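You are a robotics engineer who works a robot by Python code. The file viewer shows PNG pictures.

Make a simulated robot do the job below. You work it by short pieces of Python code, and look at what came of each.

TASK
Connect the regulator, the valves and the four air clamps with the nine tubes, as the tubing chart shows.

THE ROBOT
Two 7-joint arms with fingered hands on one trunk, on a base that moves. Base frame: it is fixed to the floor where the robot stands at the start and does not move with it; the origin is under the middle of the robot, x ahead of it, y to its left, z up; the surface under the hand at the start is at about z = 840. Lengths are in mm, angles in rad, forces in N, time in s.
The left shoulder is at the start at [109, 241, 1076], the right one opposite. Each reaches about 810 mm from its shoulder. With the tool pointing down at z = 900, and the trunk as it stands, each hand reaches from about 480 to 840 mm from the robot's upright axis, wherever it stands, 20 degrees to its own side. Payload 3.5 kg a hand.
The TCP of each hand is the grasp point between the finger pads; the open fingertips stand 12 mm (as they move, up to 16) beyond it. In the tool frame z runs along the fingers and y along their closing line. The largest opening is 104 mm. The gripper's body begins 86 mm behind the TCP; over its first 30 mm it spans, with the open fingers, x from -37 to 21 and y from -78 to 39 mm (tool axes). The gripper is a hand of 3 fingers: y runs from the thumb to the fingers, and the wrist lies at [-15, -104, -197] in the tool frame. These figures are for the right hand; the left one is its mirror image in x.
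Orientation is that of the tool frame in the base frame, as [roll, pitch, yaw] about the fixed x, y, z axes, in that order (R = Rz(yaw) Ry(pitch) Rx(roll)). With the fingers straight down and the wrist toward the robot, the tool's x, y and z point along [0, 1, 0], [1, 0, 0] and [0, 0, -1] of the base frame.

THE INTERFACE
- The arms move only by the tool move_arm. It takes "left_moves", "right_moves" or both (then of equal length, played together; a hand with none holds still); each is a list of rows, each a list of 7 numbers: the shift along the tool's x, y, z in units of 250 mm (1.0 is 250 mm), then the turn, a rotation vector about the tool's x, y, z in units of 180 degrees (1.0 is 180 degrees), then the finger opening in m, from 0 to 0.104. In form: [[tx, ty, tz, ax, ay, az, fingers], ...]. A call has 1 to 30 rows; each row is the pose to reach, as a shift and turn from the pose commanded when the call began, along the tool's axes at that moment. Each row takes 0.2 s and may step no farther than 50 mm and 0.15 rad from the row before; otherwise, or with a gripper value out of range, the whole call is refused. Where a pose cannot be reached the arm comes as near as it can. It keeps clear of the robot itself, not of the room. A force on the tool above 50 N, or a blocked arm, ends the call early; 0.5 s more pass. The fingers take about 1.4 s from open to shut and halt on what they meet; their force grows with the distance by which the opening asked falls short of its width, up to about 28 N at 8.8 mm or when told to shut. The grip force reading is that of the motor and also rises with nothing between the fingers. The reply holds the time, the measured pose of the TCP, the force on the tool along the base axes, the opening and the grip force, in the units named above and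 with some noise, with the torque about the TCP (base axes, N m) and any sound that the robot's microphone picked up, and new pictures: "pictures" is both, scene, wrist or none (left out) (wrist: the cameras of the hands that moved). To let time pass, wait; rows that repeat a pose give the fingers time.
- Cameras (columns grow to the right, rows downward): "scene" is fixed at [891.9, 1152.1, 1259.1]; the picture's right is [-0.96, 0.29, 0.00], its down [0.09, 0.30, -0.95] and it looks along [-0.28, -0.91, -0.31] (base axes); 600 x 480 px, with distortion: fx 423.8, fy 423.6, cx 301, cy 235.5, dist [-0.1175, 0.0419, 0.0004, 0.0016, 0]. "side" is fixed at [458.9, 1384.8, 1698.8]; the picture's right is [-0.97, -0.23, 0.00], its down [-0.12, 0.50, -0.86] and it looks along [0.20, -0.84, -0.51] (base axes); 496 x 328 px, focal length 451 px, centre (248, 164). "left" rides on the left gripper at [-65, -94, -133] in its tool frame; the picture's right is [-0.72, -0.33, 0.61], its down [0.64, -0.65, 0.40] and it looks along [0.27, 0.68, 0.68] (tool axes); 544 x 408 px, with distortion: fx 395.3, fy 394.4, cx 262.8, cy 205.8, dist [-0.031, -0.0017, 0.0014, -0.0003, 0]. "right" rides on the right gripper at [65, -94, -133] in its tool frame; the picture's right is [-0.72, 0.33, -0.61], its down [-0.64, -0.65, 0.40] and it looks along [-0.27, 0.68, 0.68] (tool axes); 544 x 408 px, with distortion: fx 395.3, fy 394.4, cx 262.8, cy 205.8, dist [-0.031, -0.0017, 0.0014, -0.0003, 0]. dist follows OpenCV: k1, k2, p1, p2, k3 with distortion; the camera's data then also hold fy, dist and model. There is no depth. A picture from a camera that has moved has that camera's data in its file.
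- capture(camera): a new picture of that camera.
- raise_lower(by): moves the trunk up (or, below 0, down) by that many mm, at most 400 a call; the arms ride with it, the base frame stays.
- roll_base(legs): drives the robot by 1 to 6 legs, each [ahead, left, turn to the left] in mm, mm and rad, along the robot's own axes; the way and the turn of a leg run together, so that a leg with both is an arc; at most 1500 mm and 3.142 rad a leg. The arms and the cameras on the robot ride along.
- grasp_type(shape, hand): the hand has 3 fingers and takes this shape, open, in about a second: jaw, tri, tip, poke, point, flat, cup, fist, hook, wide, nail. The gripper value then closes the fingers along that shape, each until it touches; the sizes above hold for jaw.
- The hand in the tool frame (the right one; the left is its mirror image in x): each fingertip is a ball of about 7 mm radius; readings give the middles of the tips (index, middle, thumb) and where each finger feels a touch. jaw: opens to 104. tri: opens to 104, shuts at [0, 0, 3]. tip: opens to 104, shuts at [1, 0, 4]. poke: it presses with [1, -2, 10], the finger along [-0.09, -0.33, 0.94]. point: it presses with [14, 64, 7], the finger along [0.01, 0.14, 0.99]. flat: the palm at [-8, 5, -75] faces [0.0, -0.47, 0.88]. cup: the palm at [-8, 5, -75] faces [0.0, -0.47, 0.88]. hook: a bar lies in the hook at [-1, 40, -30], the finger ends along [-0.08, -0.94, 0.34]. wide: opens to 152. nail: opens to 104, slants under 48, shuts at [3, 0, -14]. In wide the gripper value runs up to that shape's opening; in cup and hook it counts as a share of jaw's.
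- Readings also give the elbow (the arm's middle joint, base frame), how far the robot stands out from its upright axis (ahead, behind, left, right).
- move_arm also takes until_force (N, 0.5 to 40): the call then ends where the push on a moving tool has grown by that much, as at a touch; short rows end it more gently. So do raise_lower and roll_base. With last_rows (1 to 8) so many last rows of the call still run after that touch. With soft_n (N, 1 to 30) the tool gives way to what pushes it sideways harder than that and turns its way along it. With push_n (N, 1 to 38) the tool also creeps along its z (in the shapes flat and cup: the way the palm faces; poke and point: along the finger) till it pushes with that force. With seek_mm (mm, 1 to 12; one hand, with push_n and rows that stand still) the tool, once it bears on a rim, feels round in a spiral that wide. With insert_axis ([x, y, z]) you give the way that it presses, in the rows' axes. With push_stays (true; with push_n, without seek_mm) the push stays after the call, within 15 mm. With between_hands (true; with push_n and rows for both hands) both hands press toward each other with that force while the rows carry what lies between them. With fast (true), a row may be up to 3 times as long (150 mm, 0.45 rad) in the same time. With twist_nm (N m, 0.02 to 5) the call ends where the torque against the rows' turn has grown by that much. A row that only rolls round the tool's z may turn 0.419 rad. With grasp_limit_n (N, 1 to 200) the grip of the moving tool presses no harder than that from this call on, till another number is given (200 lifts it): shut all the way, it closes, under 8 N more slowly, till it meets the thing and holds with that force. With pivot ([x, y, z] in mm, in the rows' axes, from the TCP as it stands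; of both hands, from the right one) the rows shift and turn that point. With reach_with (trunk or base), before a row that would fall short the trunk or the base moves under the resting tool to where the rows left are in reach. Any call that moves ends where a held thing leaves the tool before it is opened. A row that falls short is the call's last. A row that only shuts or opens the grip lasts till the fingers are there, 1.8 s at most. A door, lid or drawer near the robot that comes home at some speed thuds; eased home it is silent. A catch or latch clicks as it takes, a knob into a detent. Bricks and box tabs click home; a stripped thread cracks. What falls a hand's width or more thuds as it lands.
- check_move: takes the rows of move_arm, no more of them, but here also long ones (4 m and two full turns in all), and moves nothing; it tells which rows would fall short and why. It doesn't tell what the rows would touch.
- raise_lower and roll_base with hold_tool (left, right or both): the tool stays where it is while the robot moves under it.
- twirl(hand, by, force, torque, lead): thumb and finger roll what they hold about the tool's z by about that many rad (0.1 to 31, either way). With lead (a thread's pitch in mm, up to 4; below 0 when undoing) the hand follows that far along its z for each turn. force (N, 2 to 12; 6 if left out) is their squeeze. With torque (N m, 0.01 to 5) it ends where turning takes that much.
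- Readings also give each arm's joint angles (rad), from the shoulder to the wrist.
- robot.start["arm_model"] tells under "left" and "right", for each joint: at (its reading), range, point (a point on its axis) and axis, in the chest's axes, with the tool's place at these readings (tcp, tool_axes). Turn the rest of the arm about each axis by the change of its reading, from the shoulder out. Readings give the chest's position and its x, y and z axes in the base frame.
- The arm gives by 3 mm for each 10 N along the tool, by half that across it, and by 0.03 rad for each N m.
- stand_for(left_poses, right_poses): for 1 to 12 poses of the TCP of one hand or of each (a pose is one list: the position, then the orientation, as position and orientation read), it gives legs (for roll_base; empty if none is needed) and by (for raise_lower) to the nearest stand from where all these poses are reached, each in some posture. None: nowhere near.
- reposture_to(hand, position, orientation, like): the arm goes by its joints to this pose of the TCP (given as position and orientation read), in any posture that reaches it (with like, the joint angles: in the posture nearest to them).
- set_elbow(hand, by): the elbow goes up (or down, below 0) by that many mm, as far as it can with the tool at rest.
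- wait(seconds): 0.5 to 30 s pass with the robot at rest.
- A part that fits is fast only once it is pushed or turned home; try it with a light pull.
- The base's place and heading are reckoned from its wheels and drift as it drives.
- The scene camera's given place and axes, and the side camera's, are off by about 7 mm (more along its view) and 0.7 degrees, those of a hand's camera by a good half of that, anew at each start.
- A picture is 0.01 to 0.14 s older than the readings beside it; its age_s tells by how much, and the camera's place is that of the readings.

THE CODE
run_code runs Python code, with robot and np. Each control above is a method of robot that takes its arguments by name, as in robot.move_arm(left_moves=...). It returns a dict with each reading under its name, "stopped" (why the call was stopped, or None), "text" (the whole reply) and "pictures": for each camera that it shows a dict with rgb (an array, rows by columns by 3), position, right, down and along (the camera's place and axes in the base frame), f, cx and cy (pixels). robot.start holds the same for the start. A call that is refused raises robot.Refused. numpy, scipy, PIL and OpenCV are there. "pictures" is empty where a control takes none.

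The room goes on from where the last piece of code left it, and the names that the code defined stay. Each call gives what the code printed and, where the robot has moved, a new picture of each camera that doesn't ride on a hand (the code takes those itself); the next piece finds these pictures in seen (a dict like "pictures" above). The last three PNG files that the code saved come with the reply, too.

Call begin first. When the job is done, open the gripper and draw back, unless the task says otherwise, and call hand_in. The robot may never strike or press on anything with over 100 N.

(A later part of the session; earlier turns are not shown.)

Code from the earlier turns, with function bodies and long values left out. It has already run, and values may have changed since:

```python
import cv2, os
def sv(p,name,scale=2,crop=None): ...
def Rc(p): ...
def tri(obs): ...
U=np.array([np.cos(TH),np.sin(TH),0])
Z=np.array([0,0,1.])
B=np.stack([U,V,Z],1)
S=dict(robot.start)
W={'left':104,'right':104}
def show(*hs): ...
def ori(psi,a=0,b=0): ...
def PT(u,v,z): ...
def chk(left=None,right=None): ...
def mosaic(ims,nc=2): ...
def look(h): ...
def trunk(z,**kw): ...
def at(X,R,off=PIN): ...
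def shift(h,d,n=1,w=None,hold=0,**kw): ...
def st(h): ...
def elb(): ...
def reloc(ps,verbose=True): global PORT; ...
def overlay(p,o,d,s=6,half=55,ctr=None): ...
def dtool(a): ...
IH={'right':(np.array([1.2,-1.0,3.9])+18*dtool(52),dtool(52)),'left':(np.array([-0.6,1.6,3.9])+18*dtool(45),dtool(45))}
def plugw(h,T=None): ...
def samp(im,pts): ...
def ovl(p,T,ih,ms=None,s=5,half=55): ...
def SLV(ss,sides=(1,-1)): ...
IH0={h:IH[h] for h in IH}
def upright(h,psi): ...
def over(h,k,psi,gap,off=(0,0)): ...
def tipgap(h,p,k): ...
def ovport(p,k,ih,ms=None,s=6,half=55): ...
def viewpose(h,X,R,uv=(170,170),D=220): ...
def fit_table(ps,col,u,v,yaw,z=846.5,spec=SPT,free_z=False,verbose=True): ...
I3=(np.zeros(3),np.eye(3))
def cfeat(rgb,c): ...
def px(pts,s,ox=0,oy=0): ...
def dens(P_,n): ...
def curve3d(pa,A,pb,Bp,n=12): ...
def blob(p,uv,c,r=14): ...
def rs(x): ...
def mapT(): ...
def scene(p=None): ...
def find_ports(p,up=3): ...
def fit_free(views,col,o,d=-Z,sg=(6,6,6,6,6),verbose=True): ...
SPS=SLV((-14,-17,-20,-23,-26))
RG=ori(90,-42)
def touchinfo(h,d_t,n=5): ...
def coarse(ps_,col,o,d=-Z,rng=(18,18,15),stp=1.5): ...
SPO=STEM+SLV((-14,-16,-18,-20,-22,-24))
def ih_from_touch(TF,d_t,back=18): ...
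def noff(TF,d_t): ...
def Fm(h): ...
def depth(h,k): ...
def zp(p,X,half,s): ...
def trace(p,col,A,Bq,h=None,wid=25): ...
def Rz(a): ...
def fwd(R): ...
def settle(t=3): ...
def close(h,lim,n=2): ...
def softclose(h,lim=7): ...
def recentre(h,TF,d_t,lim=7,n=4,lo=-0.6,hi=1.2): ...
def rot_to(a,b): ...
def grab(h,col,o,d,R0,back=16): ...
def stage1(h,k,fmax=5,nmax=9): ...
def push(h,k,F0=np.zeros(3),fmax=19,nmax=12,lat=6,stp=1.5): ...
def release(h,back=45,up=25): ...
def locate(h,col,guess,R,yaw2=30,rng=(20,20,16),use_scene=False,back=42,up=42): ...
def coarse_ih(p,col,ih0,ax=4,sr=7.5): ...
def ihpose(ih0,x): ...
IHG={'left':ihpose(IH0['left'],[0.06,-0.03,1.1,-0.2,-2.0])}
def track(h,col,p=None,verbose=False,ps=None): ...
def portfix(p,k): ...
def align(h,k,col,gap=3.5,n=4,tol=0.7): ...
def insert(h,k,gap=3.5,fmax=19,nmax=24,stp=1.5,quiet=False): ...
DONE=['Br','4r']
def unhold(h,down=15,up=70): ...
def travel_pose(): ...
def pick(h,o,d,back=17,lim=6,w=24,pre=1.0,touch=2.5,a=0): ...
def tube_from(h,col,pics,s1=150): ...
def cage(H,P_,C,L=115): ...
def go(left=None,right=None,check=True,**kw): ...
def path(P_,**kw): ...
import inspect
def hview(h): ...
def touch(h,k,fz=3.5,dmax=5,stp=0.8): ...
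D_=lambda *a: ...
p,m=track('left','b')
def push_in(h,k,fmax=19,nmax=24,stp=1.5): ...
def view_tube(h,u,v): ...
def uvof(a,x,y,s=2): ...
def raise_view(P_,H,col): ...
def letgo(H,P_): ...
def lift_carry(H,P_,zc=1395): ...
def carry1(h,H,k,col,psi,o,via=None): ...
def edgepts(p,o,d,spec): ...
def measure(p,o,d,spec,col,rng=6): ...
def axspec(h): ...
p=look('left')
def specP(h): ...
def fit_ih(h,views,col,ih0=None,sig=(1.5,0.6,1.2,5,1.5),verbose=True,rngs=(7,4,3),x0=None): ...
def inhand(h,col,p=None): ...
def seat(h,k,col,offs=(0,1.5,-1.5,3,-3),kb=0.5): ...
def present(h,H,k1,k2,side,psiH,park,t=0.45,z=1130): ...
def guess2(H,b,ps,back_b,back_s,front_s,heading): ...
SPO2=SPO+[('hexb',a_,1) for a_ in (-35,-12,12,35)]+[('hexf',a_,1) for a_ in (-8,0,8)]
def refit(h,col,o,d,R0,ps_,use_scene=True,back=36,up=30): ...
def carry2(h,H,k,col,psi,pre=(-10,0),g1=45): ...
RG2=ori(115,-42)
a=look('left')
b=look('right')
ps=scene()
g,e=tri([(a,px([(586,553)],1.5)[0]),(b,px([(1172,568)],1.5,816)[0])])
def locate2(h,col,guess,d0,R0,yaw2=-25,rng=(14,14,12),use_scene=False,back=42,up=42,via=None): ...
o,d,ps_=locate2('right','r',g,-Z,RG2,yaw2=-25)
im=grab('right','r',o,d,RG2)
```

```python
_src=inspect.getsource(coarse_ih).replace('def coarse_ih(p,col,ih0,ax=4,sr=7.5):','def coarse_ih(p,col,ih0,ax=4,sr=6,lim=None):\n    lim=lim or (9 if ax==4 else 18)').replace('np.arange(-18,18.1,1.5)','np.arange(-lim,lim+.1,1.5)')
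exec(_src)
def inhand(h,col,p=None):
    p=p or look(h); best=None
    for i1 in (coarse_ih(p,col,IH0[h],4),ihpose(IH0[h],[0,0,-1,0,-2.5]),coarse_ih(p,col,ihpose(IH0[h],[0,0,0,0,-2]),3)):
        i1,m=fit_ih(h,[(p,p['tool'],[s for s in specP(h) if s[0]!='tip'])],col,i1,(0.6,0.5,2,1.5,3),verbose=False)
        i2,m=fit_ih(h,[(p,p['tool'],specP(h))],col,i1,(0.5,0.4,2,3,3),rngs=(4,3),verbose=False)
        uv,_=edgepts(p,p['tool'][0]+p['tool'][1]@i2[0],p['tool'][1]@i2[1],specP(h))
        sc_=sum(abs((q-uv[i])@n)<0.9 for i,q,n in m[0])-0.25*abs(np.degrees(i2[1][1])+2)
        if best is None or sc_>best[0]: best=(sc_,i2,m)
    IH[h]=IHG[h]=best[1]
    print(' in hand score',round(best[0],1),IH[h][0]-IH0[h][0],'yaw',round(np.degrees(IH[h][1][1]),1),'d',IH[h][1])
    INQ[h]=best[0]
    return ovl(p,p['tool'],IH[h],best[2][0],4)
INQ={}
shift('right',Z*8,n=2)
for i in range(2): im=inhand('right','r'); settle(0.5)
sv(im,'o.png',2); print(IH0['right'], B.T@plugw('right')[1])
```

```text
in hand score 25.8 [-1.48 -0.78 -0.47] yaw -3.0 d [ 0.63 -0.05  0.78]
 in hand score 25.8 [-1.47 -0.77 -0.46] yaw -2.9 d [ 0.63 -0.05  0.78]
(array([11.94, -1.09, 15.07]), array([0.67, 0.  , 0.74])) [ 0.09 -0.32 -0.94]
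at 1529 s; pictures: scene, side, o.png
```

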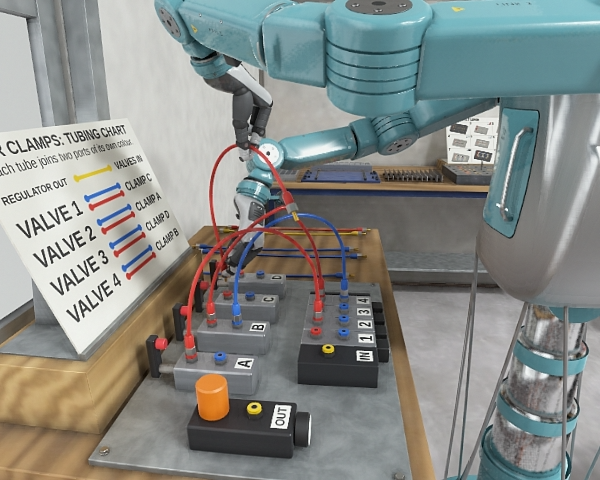

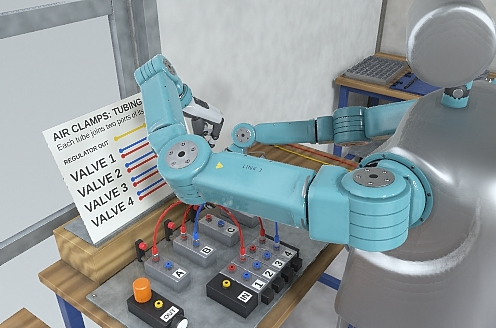

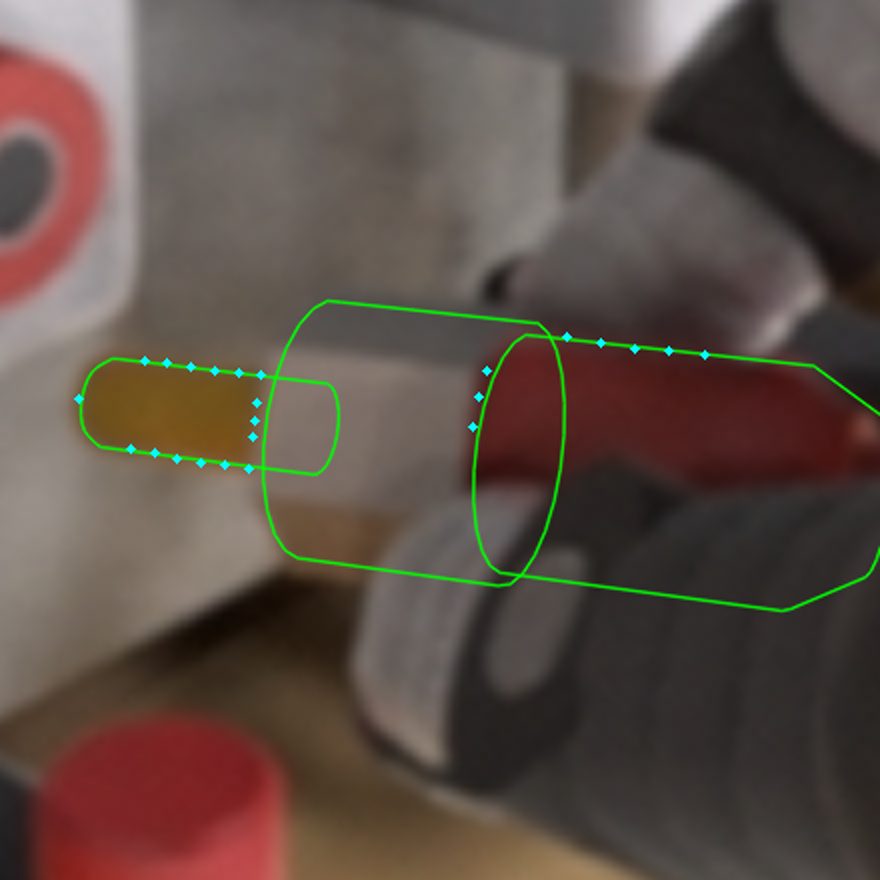

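```python
def track(h,col,p=None,verbose=False,ps=None):
    p=p or look(h); best=None; T=p['tool']; sp=specP(h)
    d0=IHG[h][1]; pv=np.degrees(np.arctan2(np.cross(d0,IH[h][1])[1],d0@IH[h][1]))
    for i1 in (coarse_ih(p,col,IHG[h],3,0.75),ihpose(IHG[h],[0,0,0,pv,0])):
        i2,m=fit_ih(h,[(p,T,sp)],col,i1,(0.4,0.35,0.6,4,1.2),verbose=verbose,rngs=(5,4,3))
        uv,_=edgepts(p,T[0]+T[1]@i2[0],T[1]@i2[1],sp); sc_=sum(abs((q-uv[i])@n)<0.9 for i,q,n in m[0])
        if best is None or sc_>best[0]: best=(sc_,i2,m)
    IH[h],m=best[1],best[2]; d=IH[h][1]
    p['piv']=round(np.degrees(np.arctan2(np.cross(d0,d)[1],d0@d)),1); p['npts']=[int(best[0])]
    return p,m
go(right=over('right','Cr',118,12),step=4,astep=0.04,until_force=3)
p,m=track('right','r'); print(p['piv'],p['npts'])
go(right=over('right','Cr',118,7),step=4,astep=0.04,until_force=3)
p,m=track('right','r'); print(p['piv'],p['npts'])
sv(ovport(p,'Cr',IH['right'],m[0],6,70),'o.png',1); sv(p,'h.png',1.5)
```

```text
Traceback (most recent call last):
  File "code147", line 11, in <module>
    go(right=over('right','Cr',118,12),step=4,astep=0.04,until_force=3)
    ~~^^^^^^^^^^^^^^^^^^^^^^^^^^^^^^^^^^^^^^^^^^^^^^^^^^^^^^^^^^^^^^^^^
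  File "code100", line 7, in go
    if not t.startswith('every'): raise RuntimeError(t)
                                  ^^^^^^^^^^^^^^^^^^^^^
RuntimeError: right hand would fall short: row 1 (row 1: the arm is stretched; short by 2.0 mm and 0.07 rad; the last pose is in reach with the trunk moved by -100.0 mm; with reach_with the robot looks for a place from which the rows are in reach)
at 1529 s; pictures: scene, side
```

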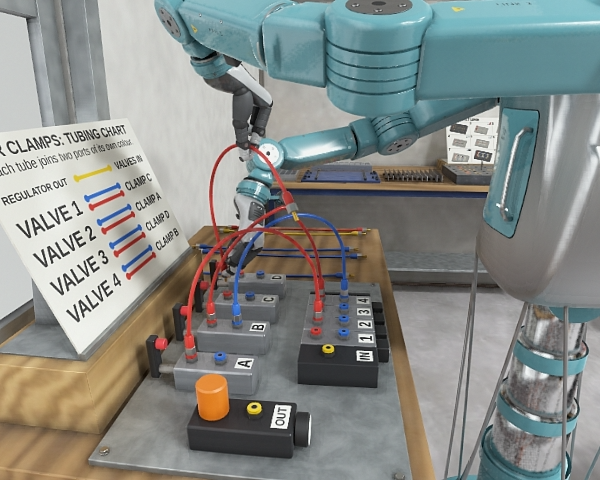

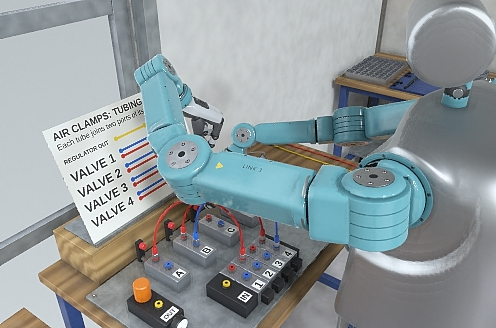

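```python
show(); print(S['chest position'])
for psi in (115,110,105,100,95):
    print(psi,[chk(right=[over('right','Cr',psi,12),over('right','Cr',psi,-22)]).split('\n')[0][:200]])
```

```text
left uvz [ 518.99  760.72 1178.1 ] z [ 0.12 -0.07 -0.99] y [-0.5  -0.86  0.  ] F [ 0.07  0.35 -0.3 ] w 0.0 g 7.2 q [ 1.5   0.33 -1.07  0.99  1.83 -1.64 -1.37]
right uvz [590.34 696.64 952.4 ] z [ 0.61  0.06 -0.79] y [-0.45  0.85 -0.28] F [0.46 0.19 0.1 ] w 7.8 g 10.0 q [ 1.16 -0.04 -1.11  0.61  1.41 -0.97 -2.01]
[269.9, 655.1, 1324.9]
115 ['right hand would fall short: row 2 (row 2: the arm is stretched; short by 30.0 mm and 0.0 rad; the last pose is in reach with the trunk moved by -100.0 mm; with reach_with the robot looks for a place ']
110 ['right hand would fall short: row 2 (row 2: the arm is stretched; short by 4.0 mm and 0.0 rad; another posture of the arm reaches the last pose; with reach_with the robot looks for a place from which t']
105 ['every row is in reach']
100 ['every row is in reach']
95 ['every row is in reach']
at 1529 s; pictures: scene, side
```

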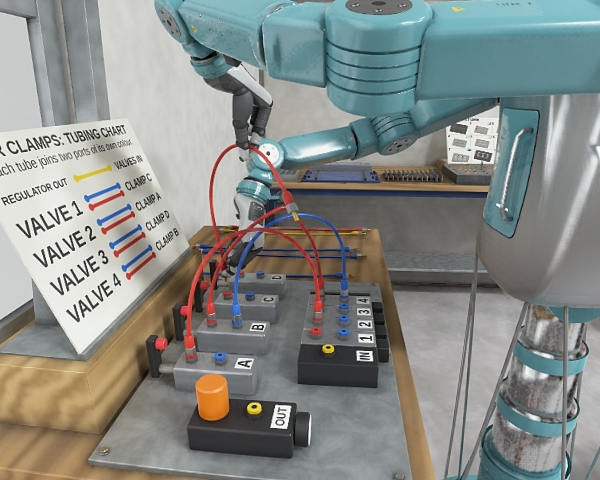

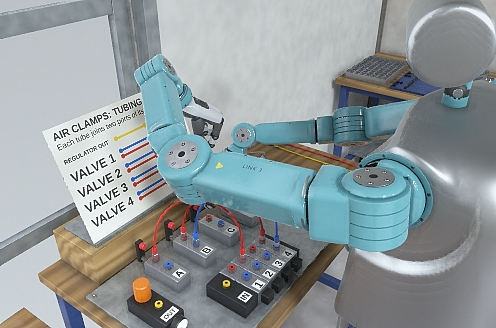

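```python
trunk(1275,hold_tool='both'); st('left'); st('right')
for psi in (114,110,105):
    t=chk(right=[over('right','Cr',psi,12),over('right','Cr',psi,-26)]).split('\n')[0][:100]; print(psi,t)
    if t.startswith('every'): break
psi-=3
go(right=over('right','Cr',psi,12),step=4,astep=0.04,until_force=3)
p,m=track('right','r'); print(p['piv'],p['npts'])
go(right=over('right','Cr',psi,7),step=4,astep=0.04,until_force=3)
p,m=track('right','r'); print(p['piv'],p['npts']); elb()
sv(ovport(p,'Cr',IH['right'],m[0],6,70),'o.png',1); sv(p,'h.png',1.5)
```

```text
left pin [ 519.56  760.68 1174.33] F [-0.49 -0.64 -0.2 ] w 0.0 g 6.9 tips [[-1.7, 3.7, 4.2], [0.5, -5.4, 4.1]] touch None
right pin [593.28 696.35 949.85] F [ 0.94 -0.69  0.2 ] w 9.2 g 9.8 tips [[0.8, 10.1, 3.6], [0.0, -13.2, 3.2]] touch [[1.4, 6.6, 4.2], None, [0.4, -8.3, 3.0]]
114 every row is in reach
0.7 [25]
1.2 [25]
elbows [ 340.61  998.77 1273.7 ] [ 273.64  429.84 1123.2 ]
at 1535 s; pictures: scene, side, o.png, h.png
```

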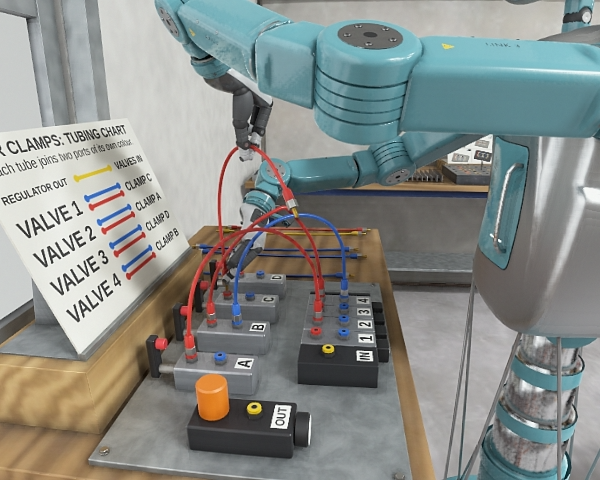

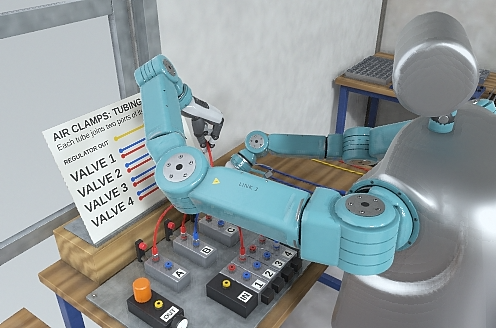

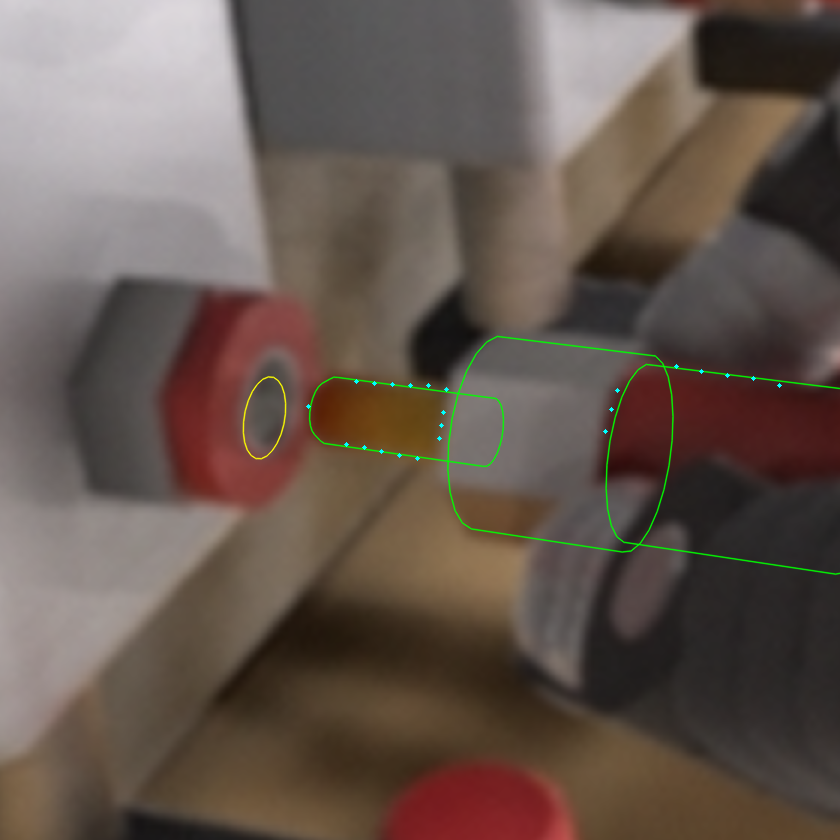

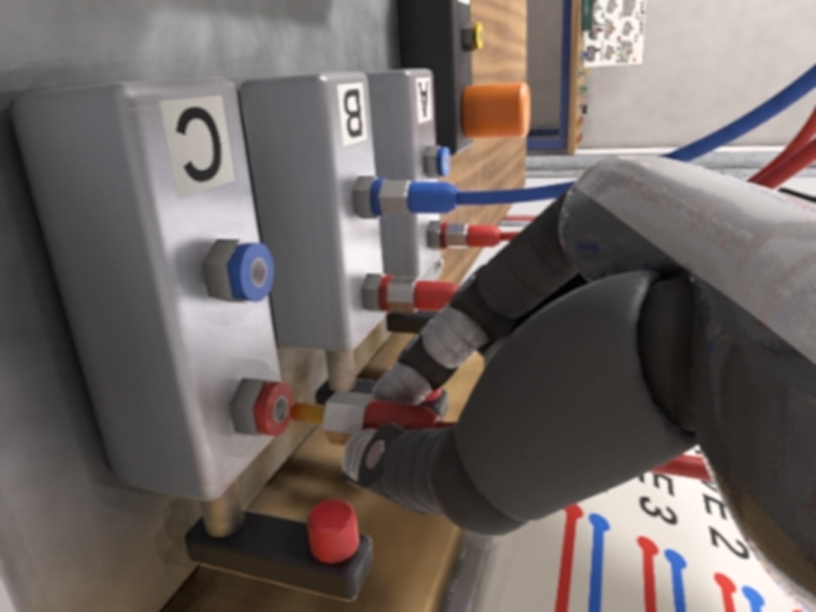

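```python
why=seat('right','Cr','r'); st('left')
```

```text
align err [ 0.98  1.45 -2.14] dl [-1.05  0.66  0.28] ['Cr', 'Cb'] axis [-0.01 -0.01] piv 1.2 [25]
 align err [-1.56 -0.79  0.08] dl [-0.63  0.51  0.28] ['Cr', 'Cb'] axis [-0.   -0.02] piv 1.1 [25]
 align err [-0.89  0.32  0.06] dl [-0.78  0.48  0.26] ['Cr', 'Cb'] axis [ 0.01 -0.01] piv 0.2 [25]
 align err [-0.88  0.07 -0.05] dl [-0.81  0.46  0.26] ['Cr', 'Cb'] axis [ 0.01 -0.01] piv 0.0 [25]
 tip y -2.6 toward camera 1.3 hv [0.54 0.84]
>> heard: snap
c2.5 d-1.4 F(-0.5,-0.1,0.3) | c4.0 d-0.1 F(0.2,-0.4,0.3) | c5.5 d1.7 F(-0.4,0.3,1.2) | c7.0 d3.9 F(-0.0,-0.1,2.2) | c8.5 d2.2 F(-0.3,-0.0,3.2) | c10.0 d5.5 F(-0.3,0.1,3.6) | c11.5 d6.8 F(-0.0,-0.5,3.1) | c13.0 d6.2 F(-0.1,0.4,3.9) | c14.5 d6.7 F(-0.3,0.6,4.4) | c16.0 d8.8 F(-0.6,0.6,6.5) | c17.5 d8.6 F(-0.7,0.3,8.4) | c19.0 d8.8 F(0.1,-0.0,9.8) | c20.5 d9.2 F(-0.2,-0.7,11.6) | c22.0 d9.8 F(-0.1,-0.6,12.7) | c23.5 d13.7 F(0.2,-0.1,10.2) | c25.0 d13.6 F(0.3,-0.6,11.0)
-> snap end [-1.31 -1.37] lat [-0.23  0.23]
left pin [ 519.52  759.49 1175.33] F [-0.48  0.12 -0.9 ] w 0.0 g 7.1 tips [[-1.7, 3.7, 4.2], [0.5, -5.4, 4.1]] touch None
at 1555 s; pictures: scene, side, o.png
```

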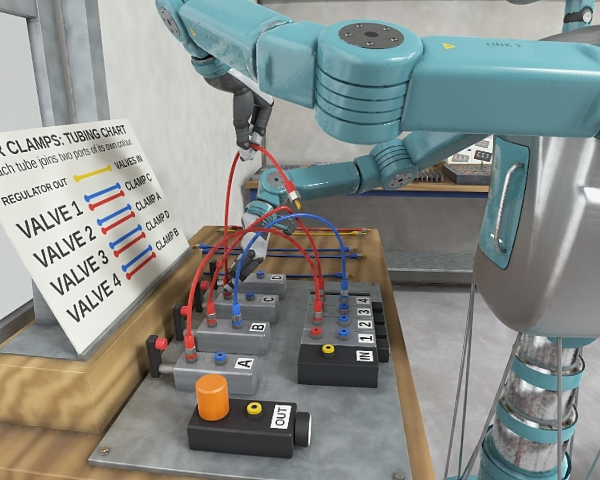

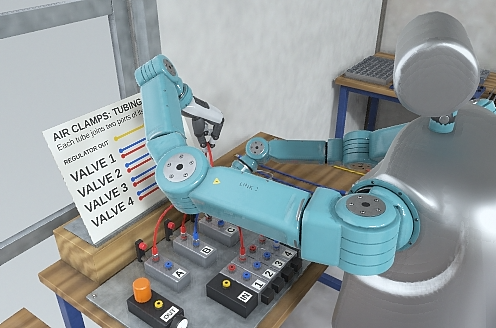

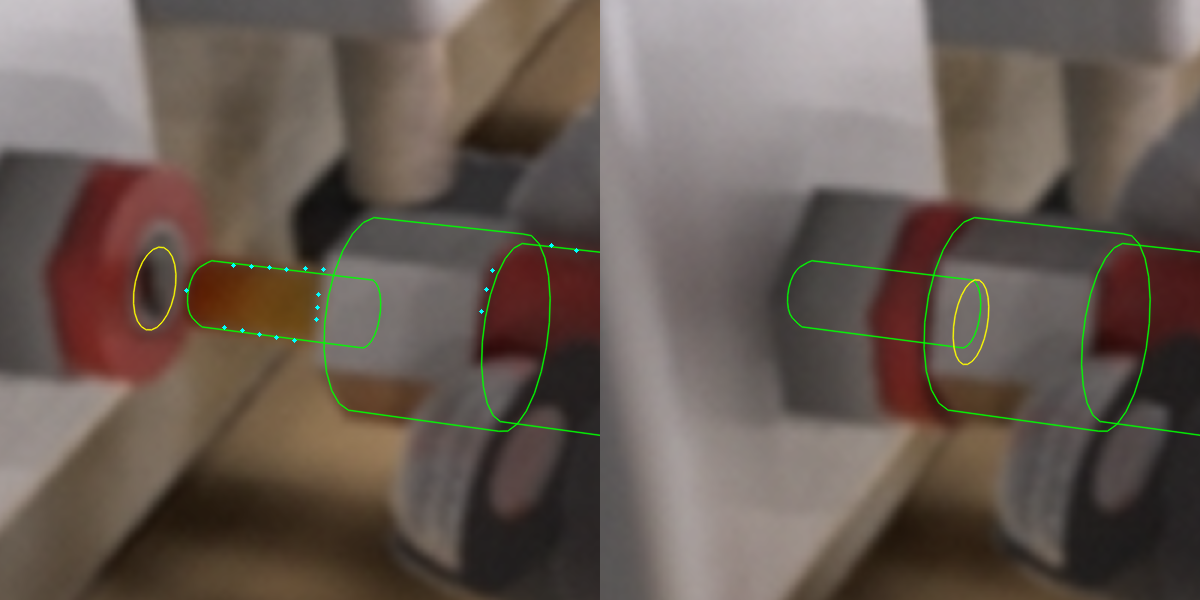

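```python
shift('left',-Z*12+U*5,n=3)
release('right',55,35); DONE.append('Cr')
go(right=at(PT(490,600,1000),ori(110,-42)),step=12,until_force=3)
go(right=at(PT(410,600,1120),ori(95,-30)),step=15,until_force=3)
a,b,ps=present('right','left','Cr','1r',5,-122,at(PT(360,680,1140),ori(90,-25)),t=0.55,z=1145)
```

```text
right off by 3.5 0.007
left off by 3.0 0.009
left pin [ 490.01  766.2  1142.7 ] F [-0.33 -0.25  0.1 ] w 0.0 g 7.3 tips [[-1.7, 3.7, 4.2], [0.5, -5.4, 4.1]] touch None
elbows [ 337.91  998.52 1256.7 ] [ 271.55  334.8  1183.3 ]
at 1583 s; pictures: scene, side, s.png, h.png
```

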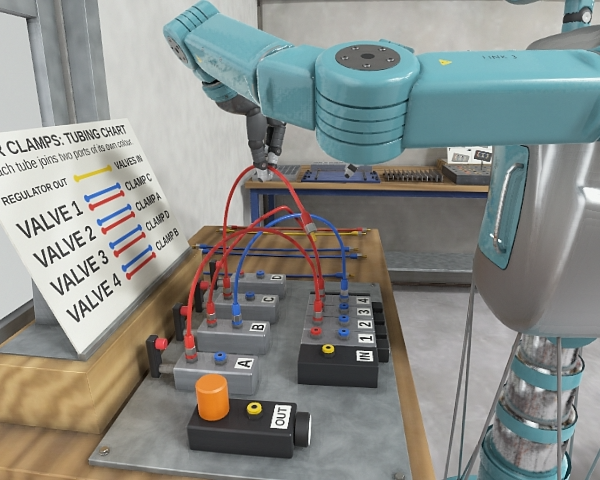

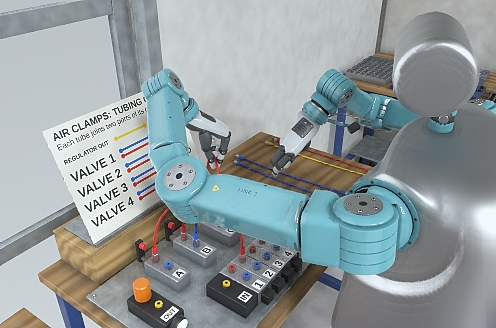

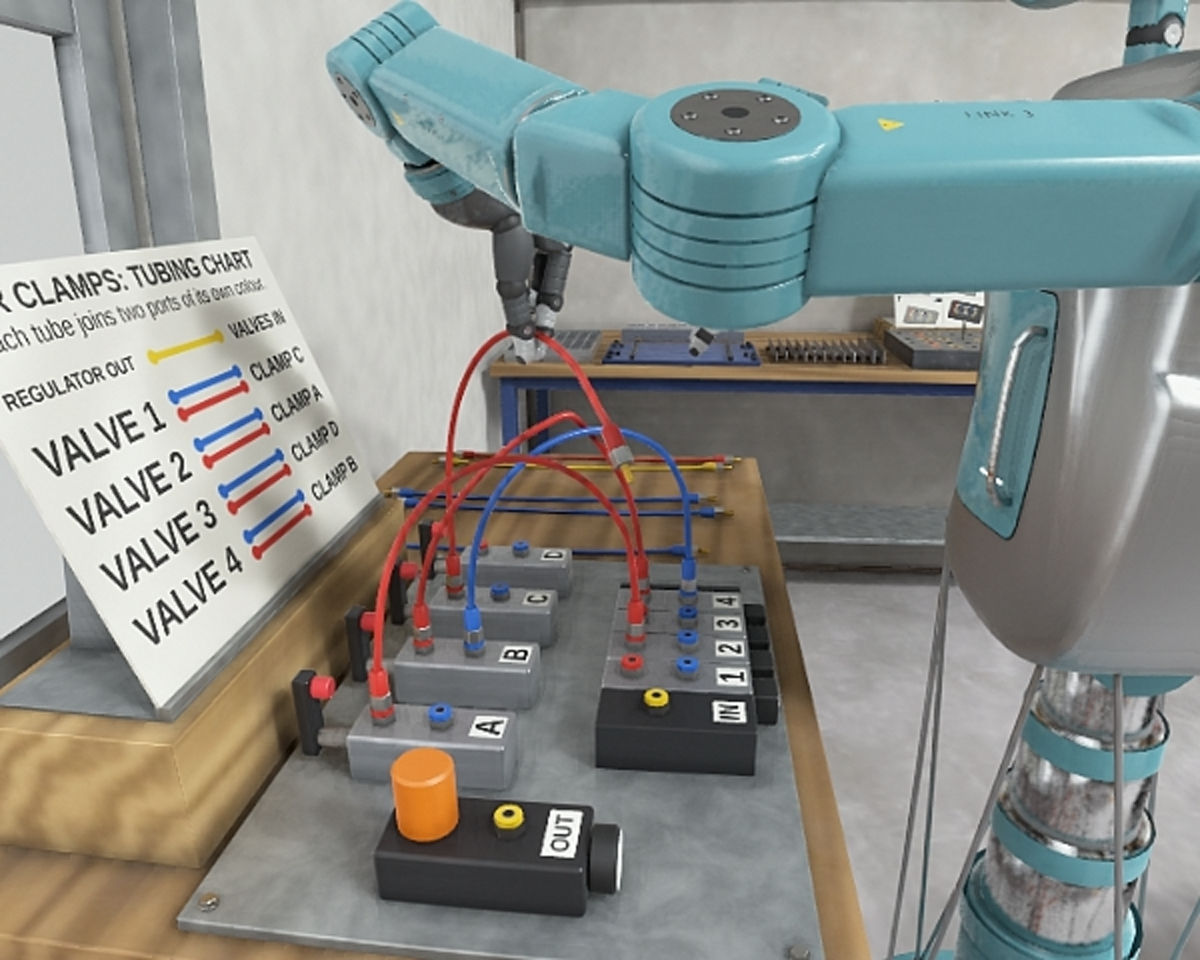

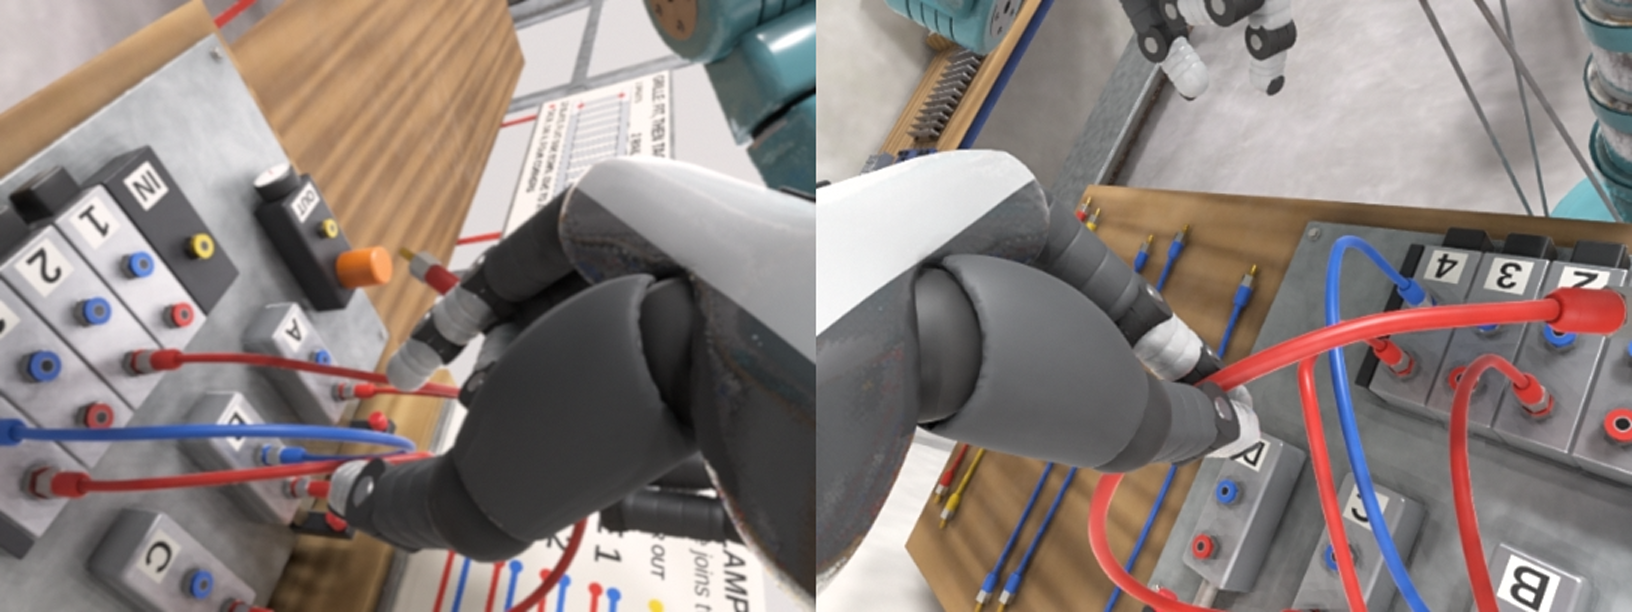

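```python
g,d0=guess2('left',b,ps,(1556,306),(607,424),(623,463),-33)
g2,e=tri([(a,px([(413,259)],1.5)[0]),(ps,px([(623,463)],2)[0])]); print(B.T@g2,e)
o,d,ps_=locate2('right','r',(g+g2)/2,d0,RG,yaw2=25,use_scene=True); elb(); sv(mosaic(ps_),'h.png',1.5)
```

```text
back [ 422.19  826.72 1102.01] [1.5154463033571266, 1.5154463033573866] front [ 411.15  833.89 1074.33] len 30.650000781790773 d [-0.36  0.23 -0.9 ]
[ 408.65  839.5  1074.5 ] [2.479394977314517, 2.4793949773143136]
coarse [ 411.9   834.69 1074.41] score 9.9
plug [ 409.92  841.06 1074.95] dir [-0.41  0.48 -0.77] pts [29, 30, 7] rms 0.44 sd [0.19 0.14 0.14 0.38 0.28]
elbows [ 337.91  998.52 1256.7 ] [ 287.58  421.   1162.  ]
at 1596 s; pictures: scene, side, o.png, h.png
```

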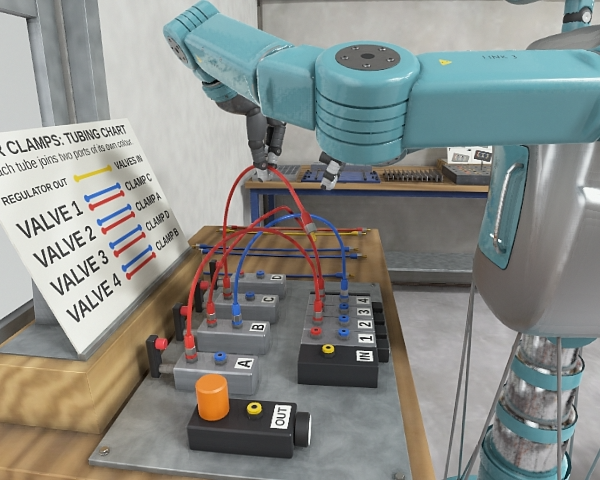

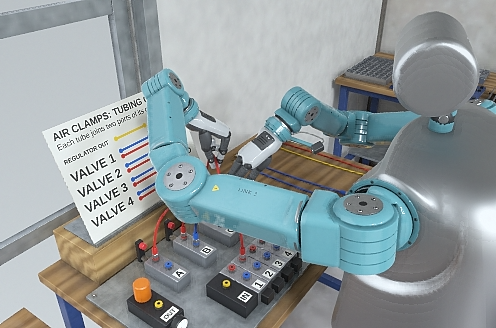

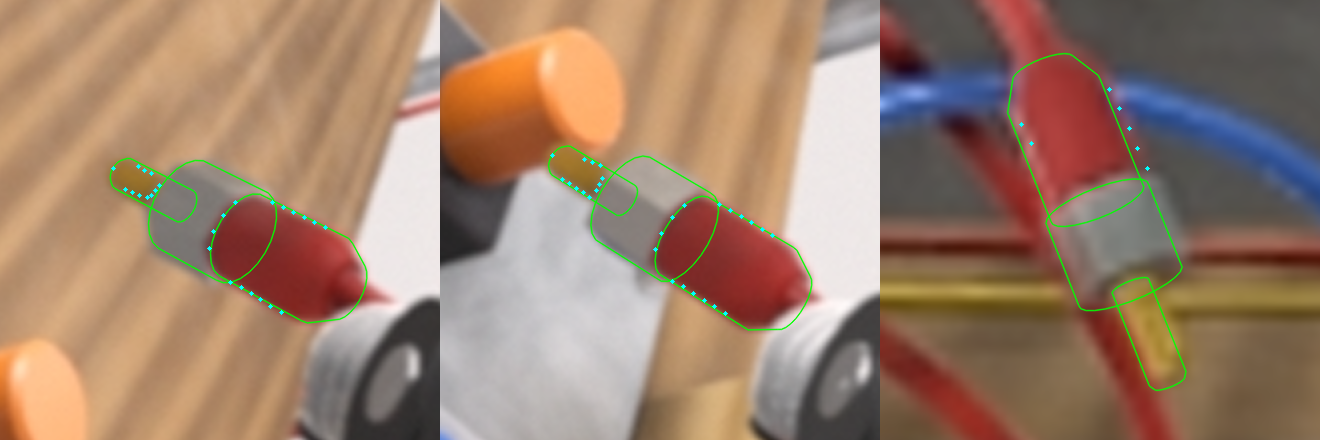

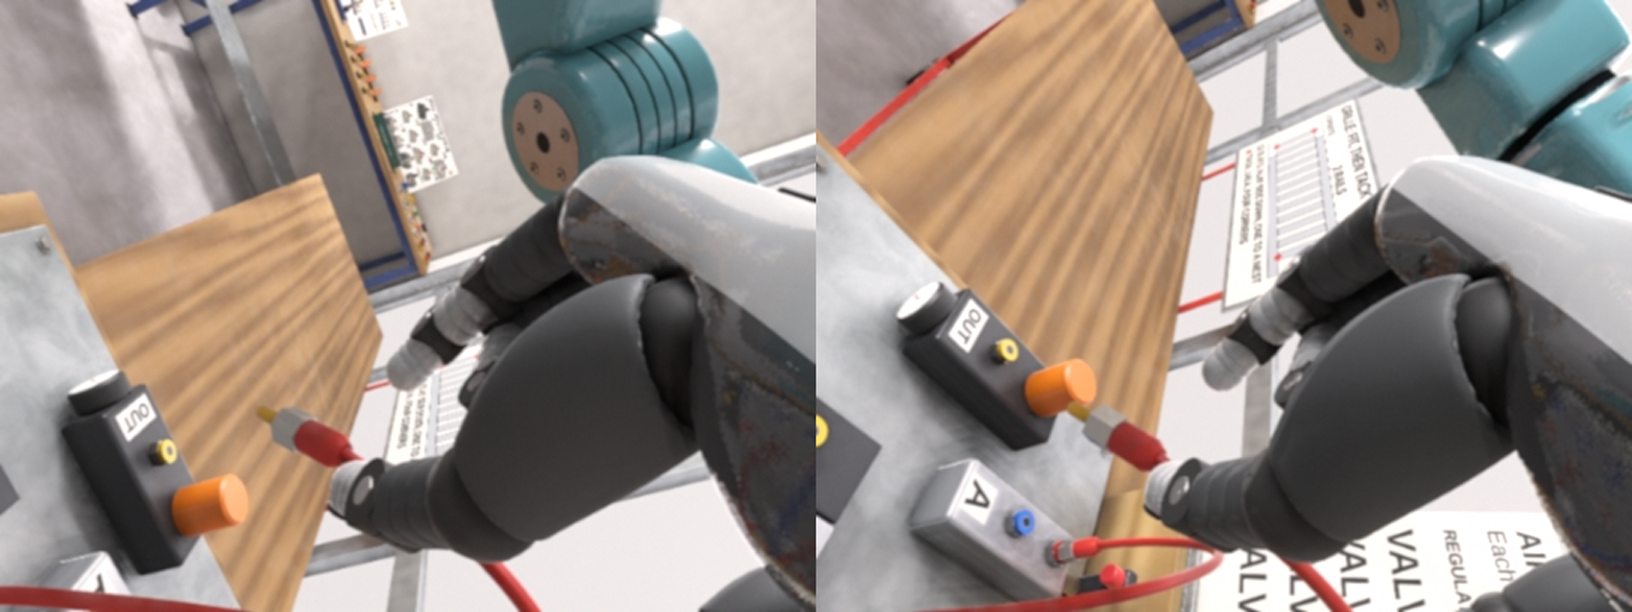

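```python
o,d,ps_=refit('right','r',o,d,RG,ps_,use_scene=False)
im=grab('right','r',o,d,RG); st('right'); elb()
sv(im,'g.png',1.5)
for psi in (70,78,85,92): print(psi,chk(right=[over('right','1r',psi,70,(-10,20)),over('right','1r',psi,12),over('right','1r',psi,-26)]).split('\n')[0][:160])
```

```text
plug [ 410.04  841.31 1074.82] dir [-0.42  0.48 -0.77] pts [29, 31, 32] rms 0.36 sd [0.18 0.12 0.12 0.33 0.23]
touch [[2.1, 6.5, 4.1], [0.8, -7.9, 3.1]] tips [[0.4, 10.1, 4.4], [0.4, -12.9, 3.1]] | n of touch [1.11 0.9 ] n of tips [-0.31  0.57] gap 23.0 g 6.2
 offset 1.23
touch [[2.1, 6.8, 3.6], [1.0, -7.3, 3.6]] tips [[0.6, 10.8, 3.9], [-0.4, -13.5, 2.3]] | n of touch [1.47 0.62] n of tips [0.17 0.51] gap 24.3 g 7.1
 offset 1.13
 in hand score 25.4 [-1.36  0.44 -2.15] yaw 0.2 d [0.69 0.   0.73]
right pin [ 416.45  832.87 1087.24] F [0.46 0.73 0.4 ] w 7.3 g 10.1 tips [[1.3, 9.9, 4.2], [0.6, -11.8, 3.0]] touch [[1.6, 5.4, 4.1], None, [0.8, -7.8, 3.7]]
elbows [ 337.91  998.52 1256.7 ] [ 250.8   417.56 1099.3 ]
70 every row is in reach
78 every row is in reach
85 every row is in reach
92 every row is in reach
at 1624 s; pictures: scene, side, o.png, g.png
```

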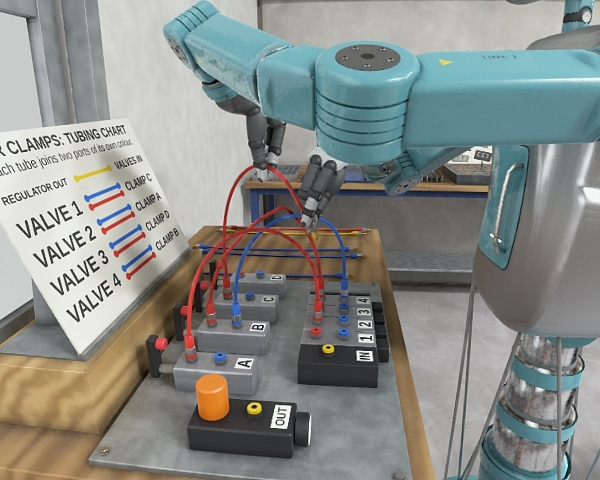

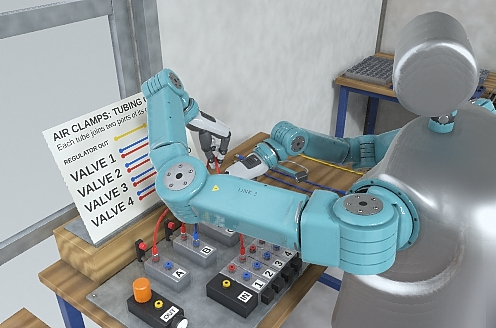

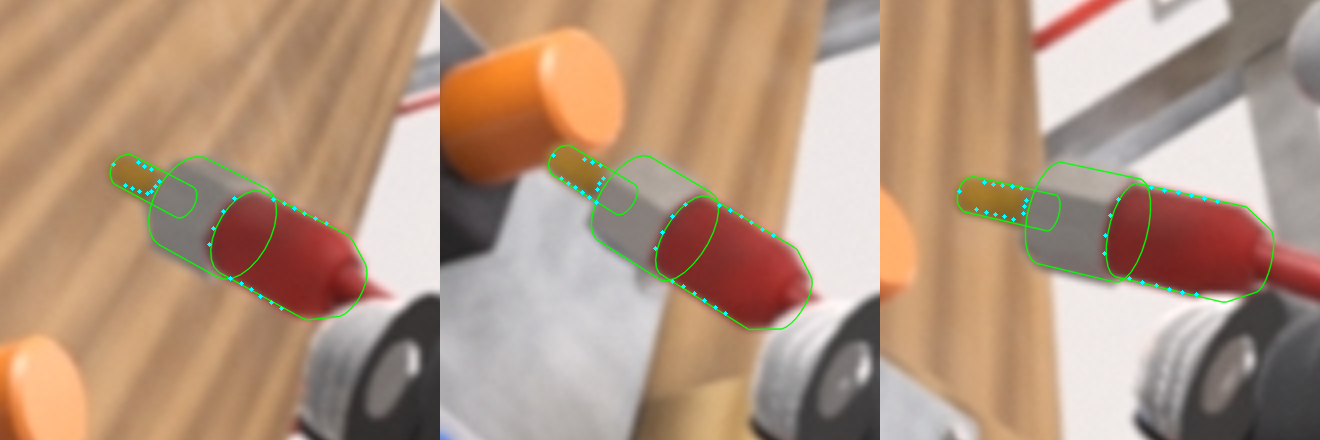

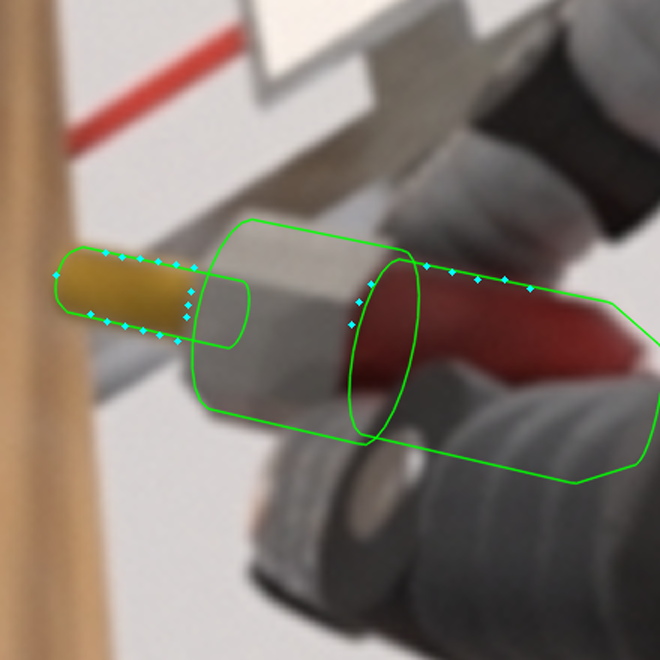

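```python
unhold('left',down=8,up=90)
p,m=track('right','r'); print('piv',p['piv'],p['npts'])
go(right=over('right','1r',80,130,(-10,25)),step=8,astep=0.05,until_force=3)
p,m=track('right','r'); print('piv',p['piv'],p['npts'])
go(right=over('right','1r',80,40,(-8,15)),step=8,astep=0.05,until_force=3)
p,m=track('right','r'); print('piv',p['piv'],p['npts']); st('right')
go(right=over('right','1r',80,9),step=5,astep=0.05,until_force=3)
p,m=track('right','r'); print('piv',p['piv'],p['npts']); st('right'); elb()
sv(ovport(p,'1r',IH['right'],m[0],6,70),'o.png',1); sv(p,'h.png',1.5); sv(scene(),'s.png',2)
```

```text
left pin [ 491.15  765.8  1135.1 ] F [-0.43  0.25  1.  ] w 40.7 g 0.1 tips [[0.0, 26.9, 4.2], [-0.4, -27.6, 2.6]] touch None
piv 0.3 [26]
piv 2.1 [11]
piv 3.7 [26]
right pin [397.59 828.2  970.34] F [-0.42 -0.28  0.2 ] w 6.5 g 9.7 tips [[1.2, 10.7, 4.3], [-0.3, -11.9, 3.0]] touch [[1.8, 6.5, 4.6], None, [1.9, -6.9, 2.3]]
piv 3.0 [26]
right pin [407.97 812.03 941.03] F [-0.14  1.13 -0.1 ] w 6.5 g 10.2 tips [[1.2, 10.7, 4.3], [-0.3, -10.8, 2.7]] touch [[2.5, 6.8, 3.8], None, [1.0, -6.0, 2.4]]
elbows [ 345.19  979.89 1309.9 ] [ 253.01  450.63 1093.2 ]
at 1641 s; pictures: scene, side, o.png, h.png, s.png
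```

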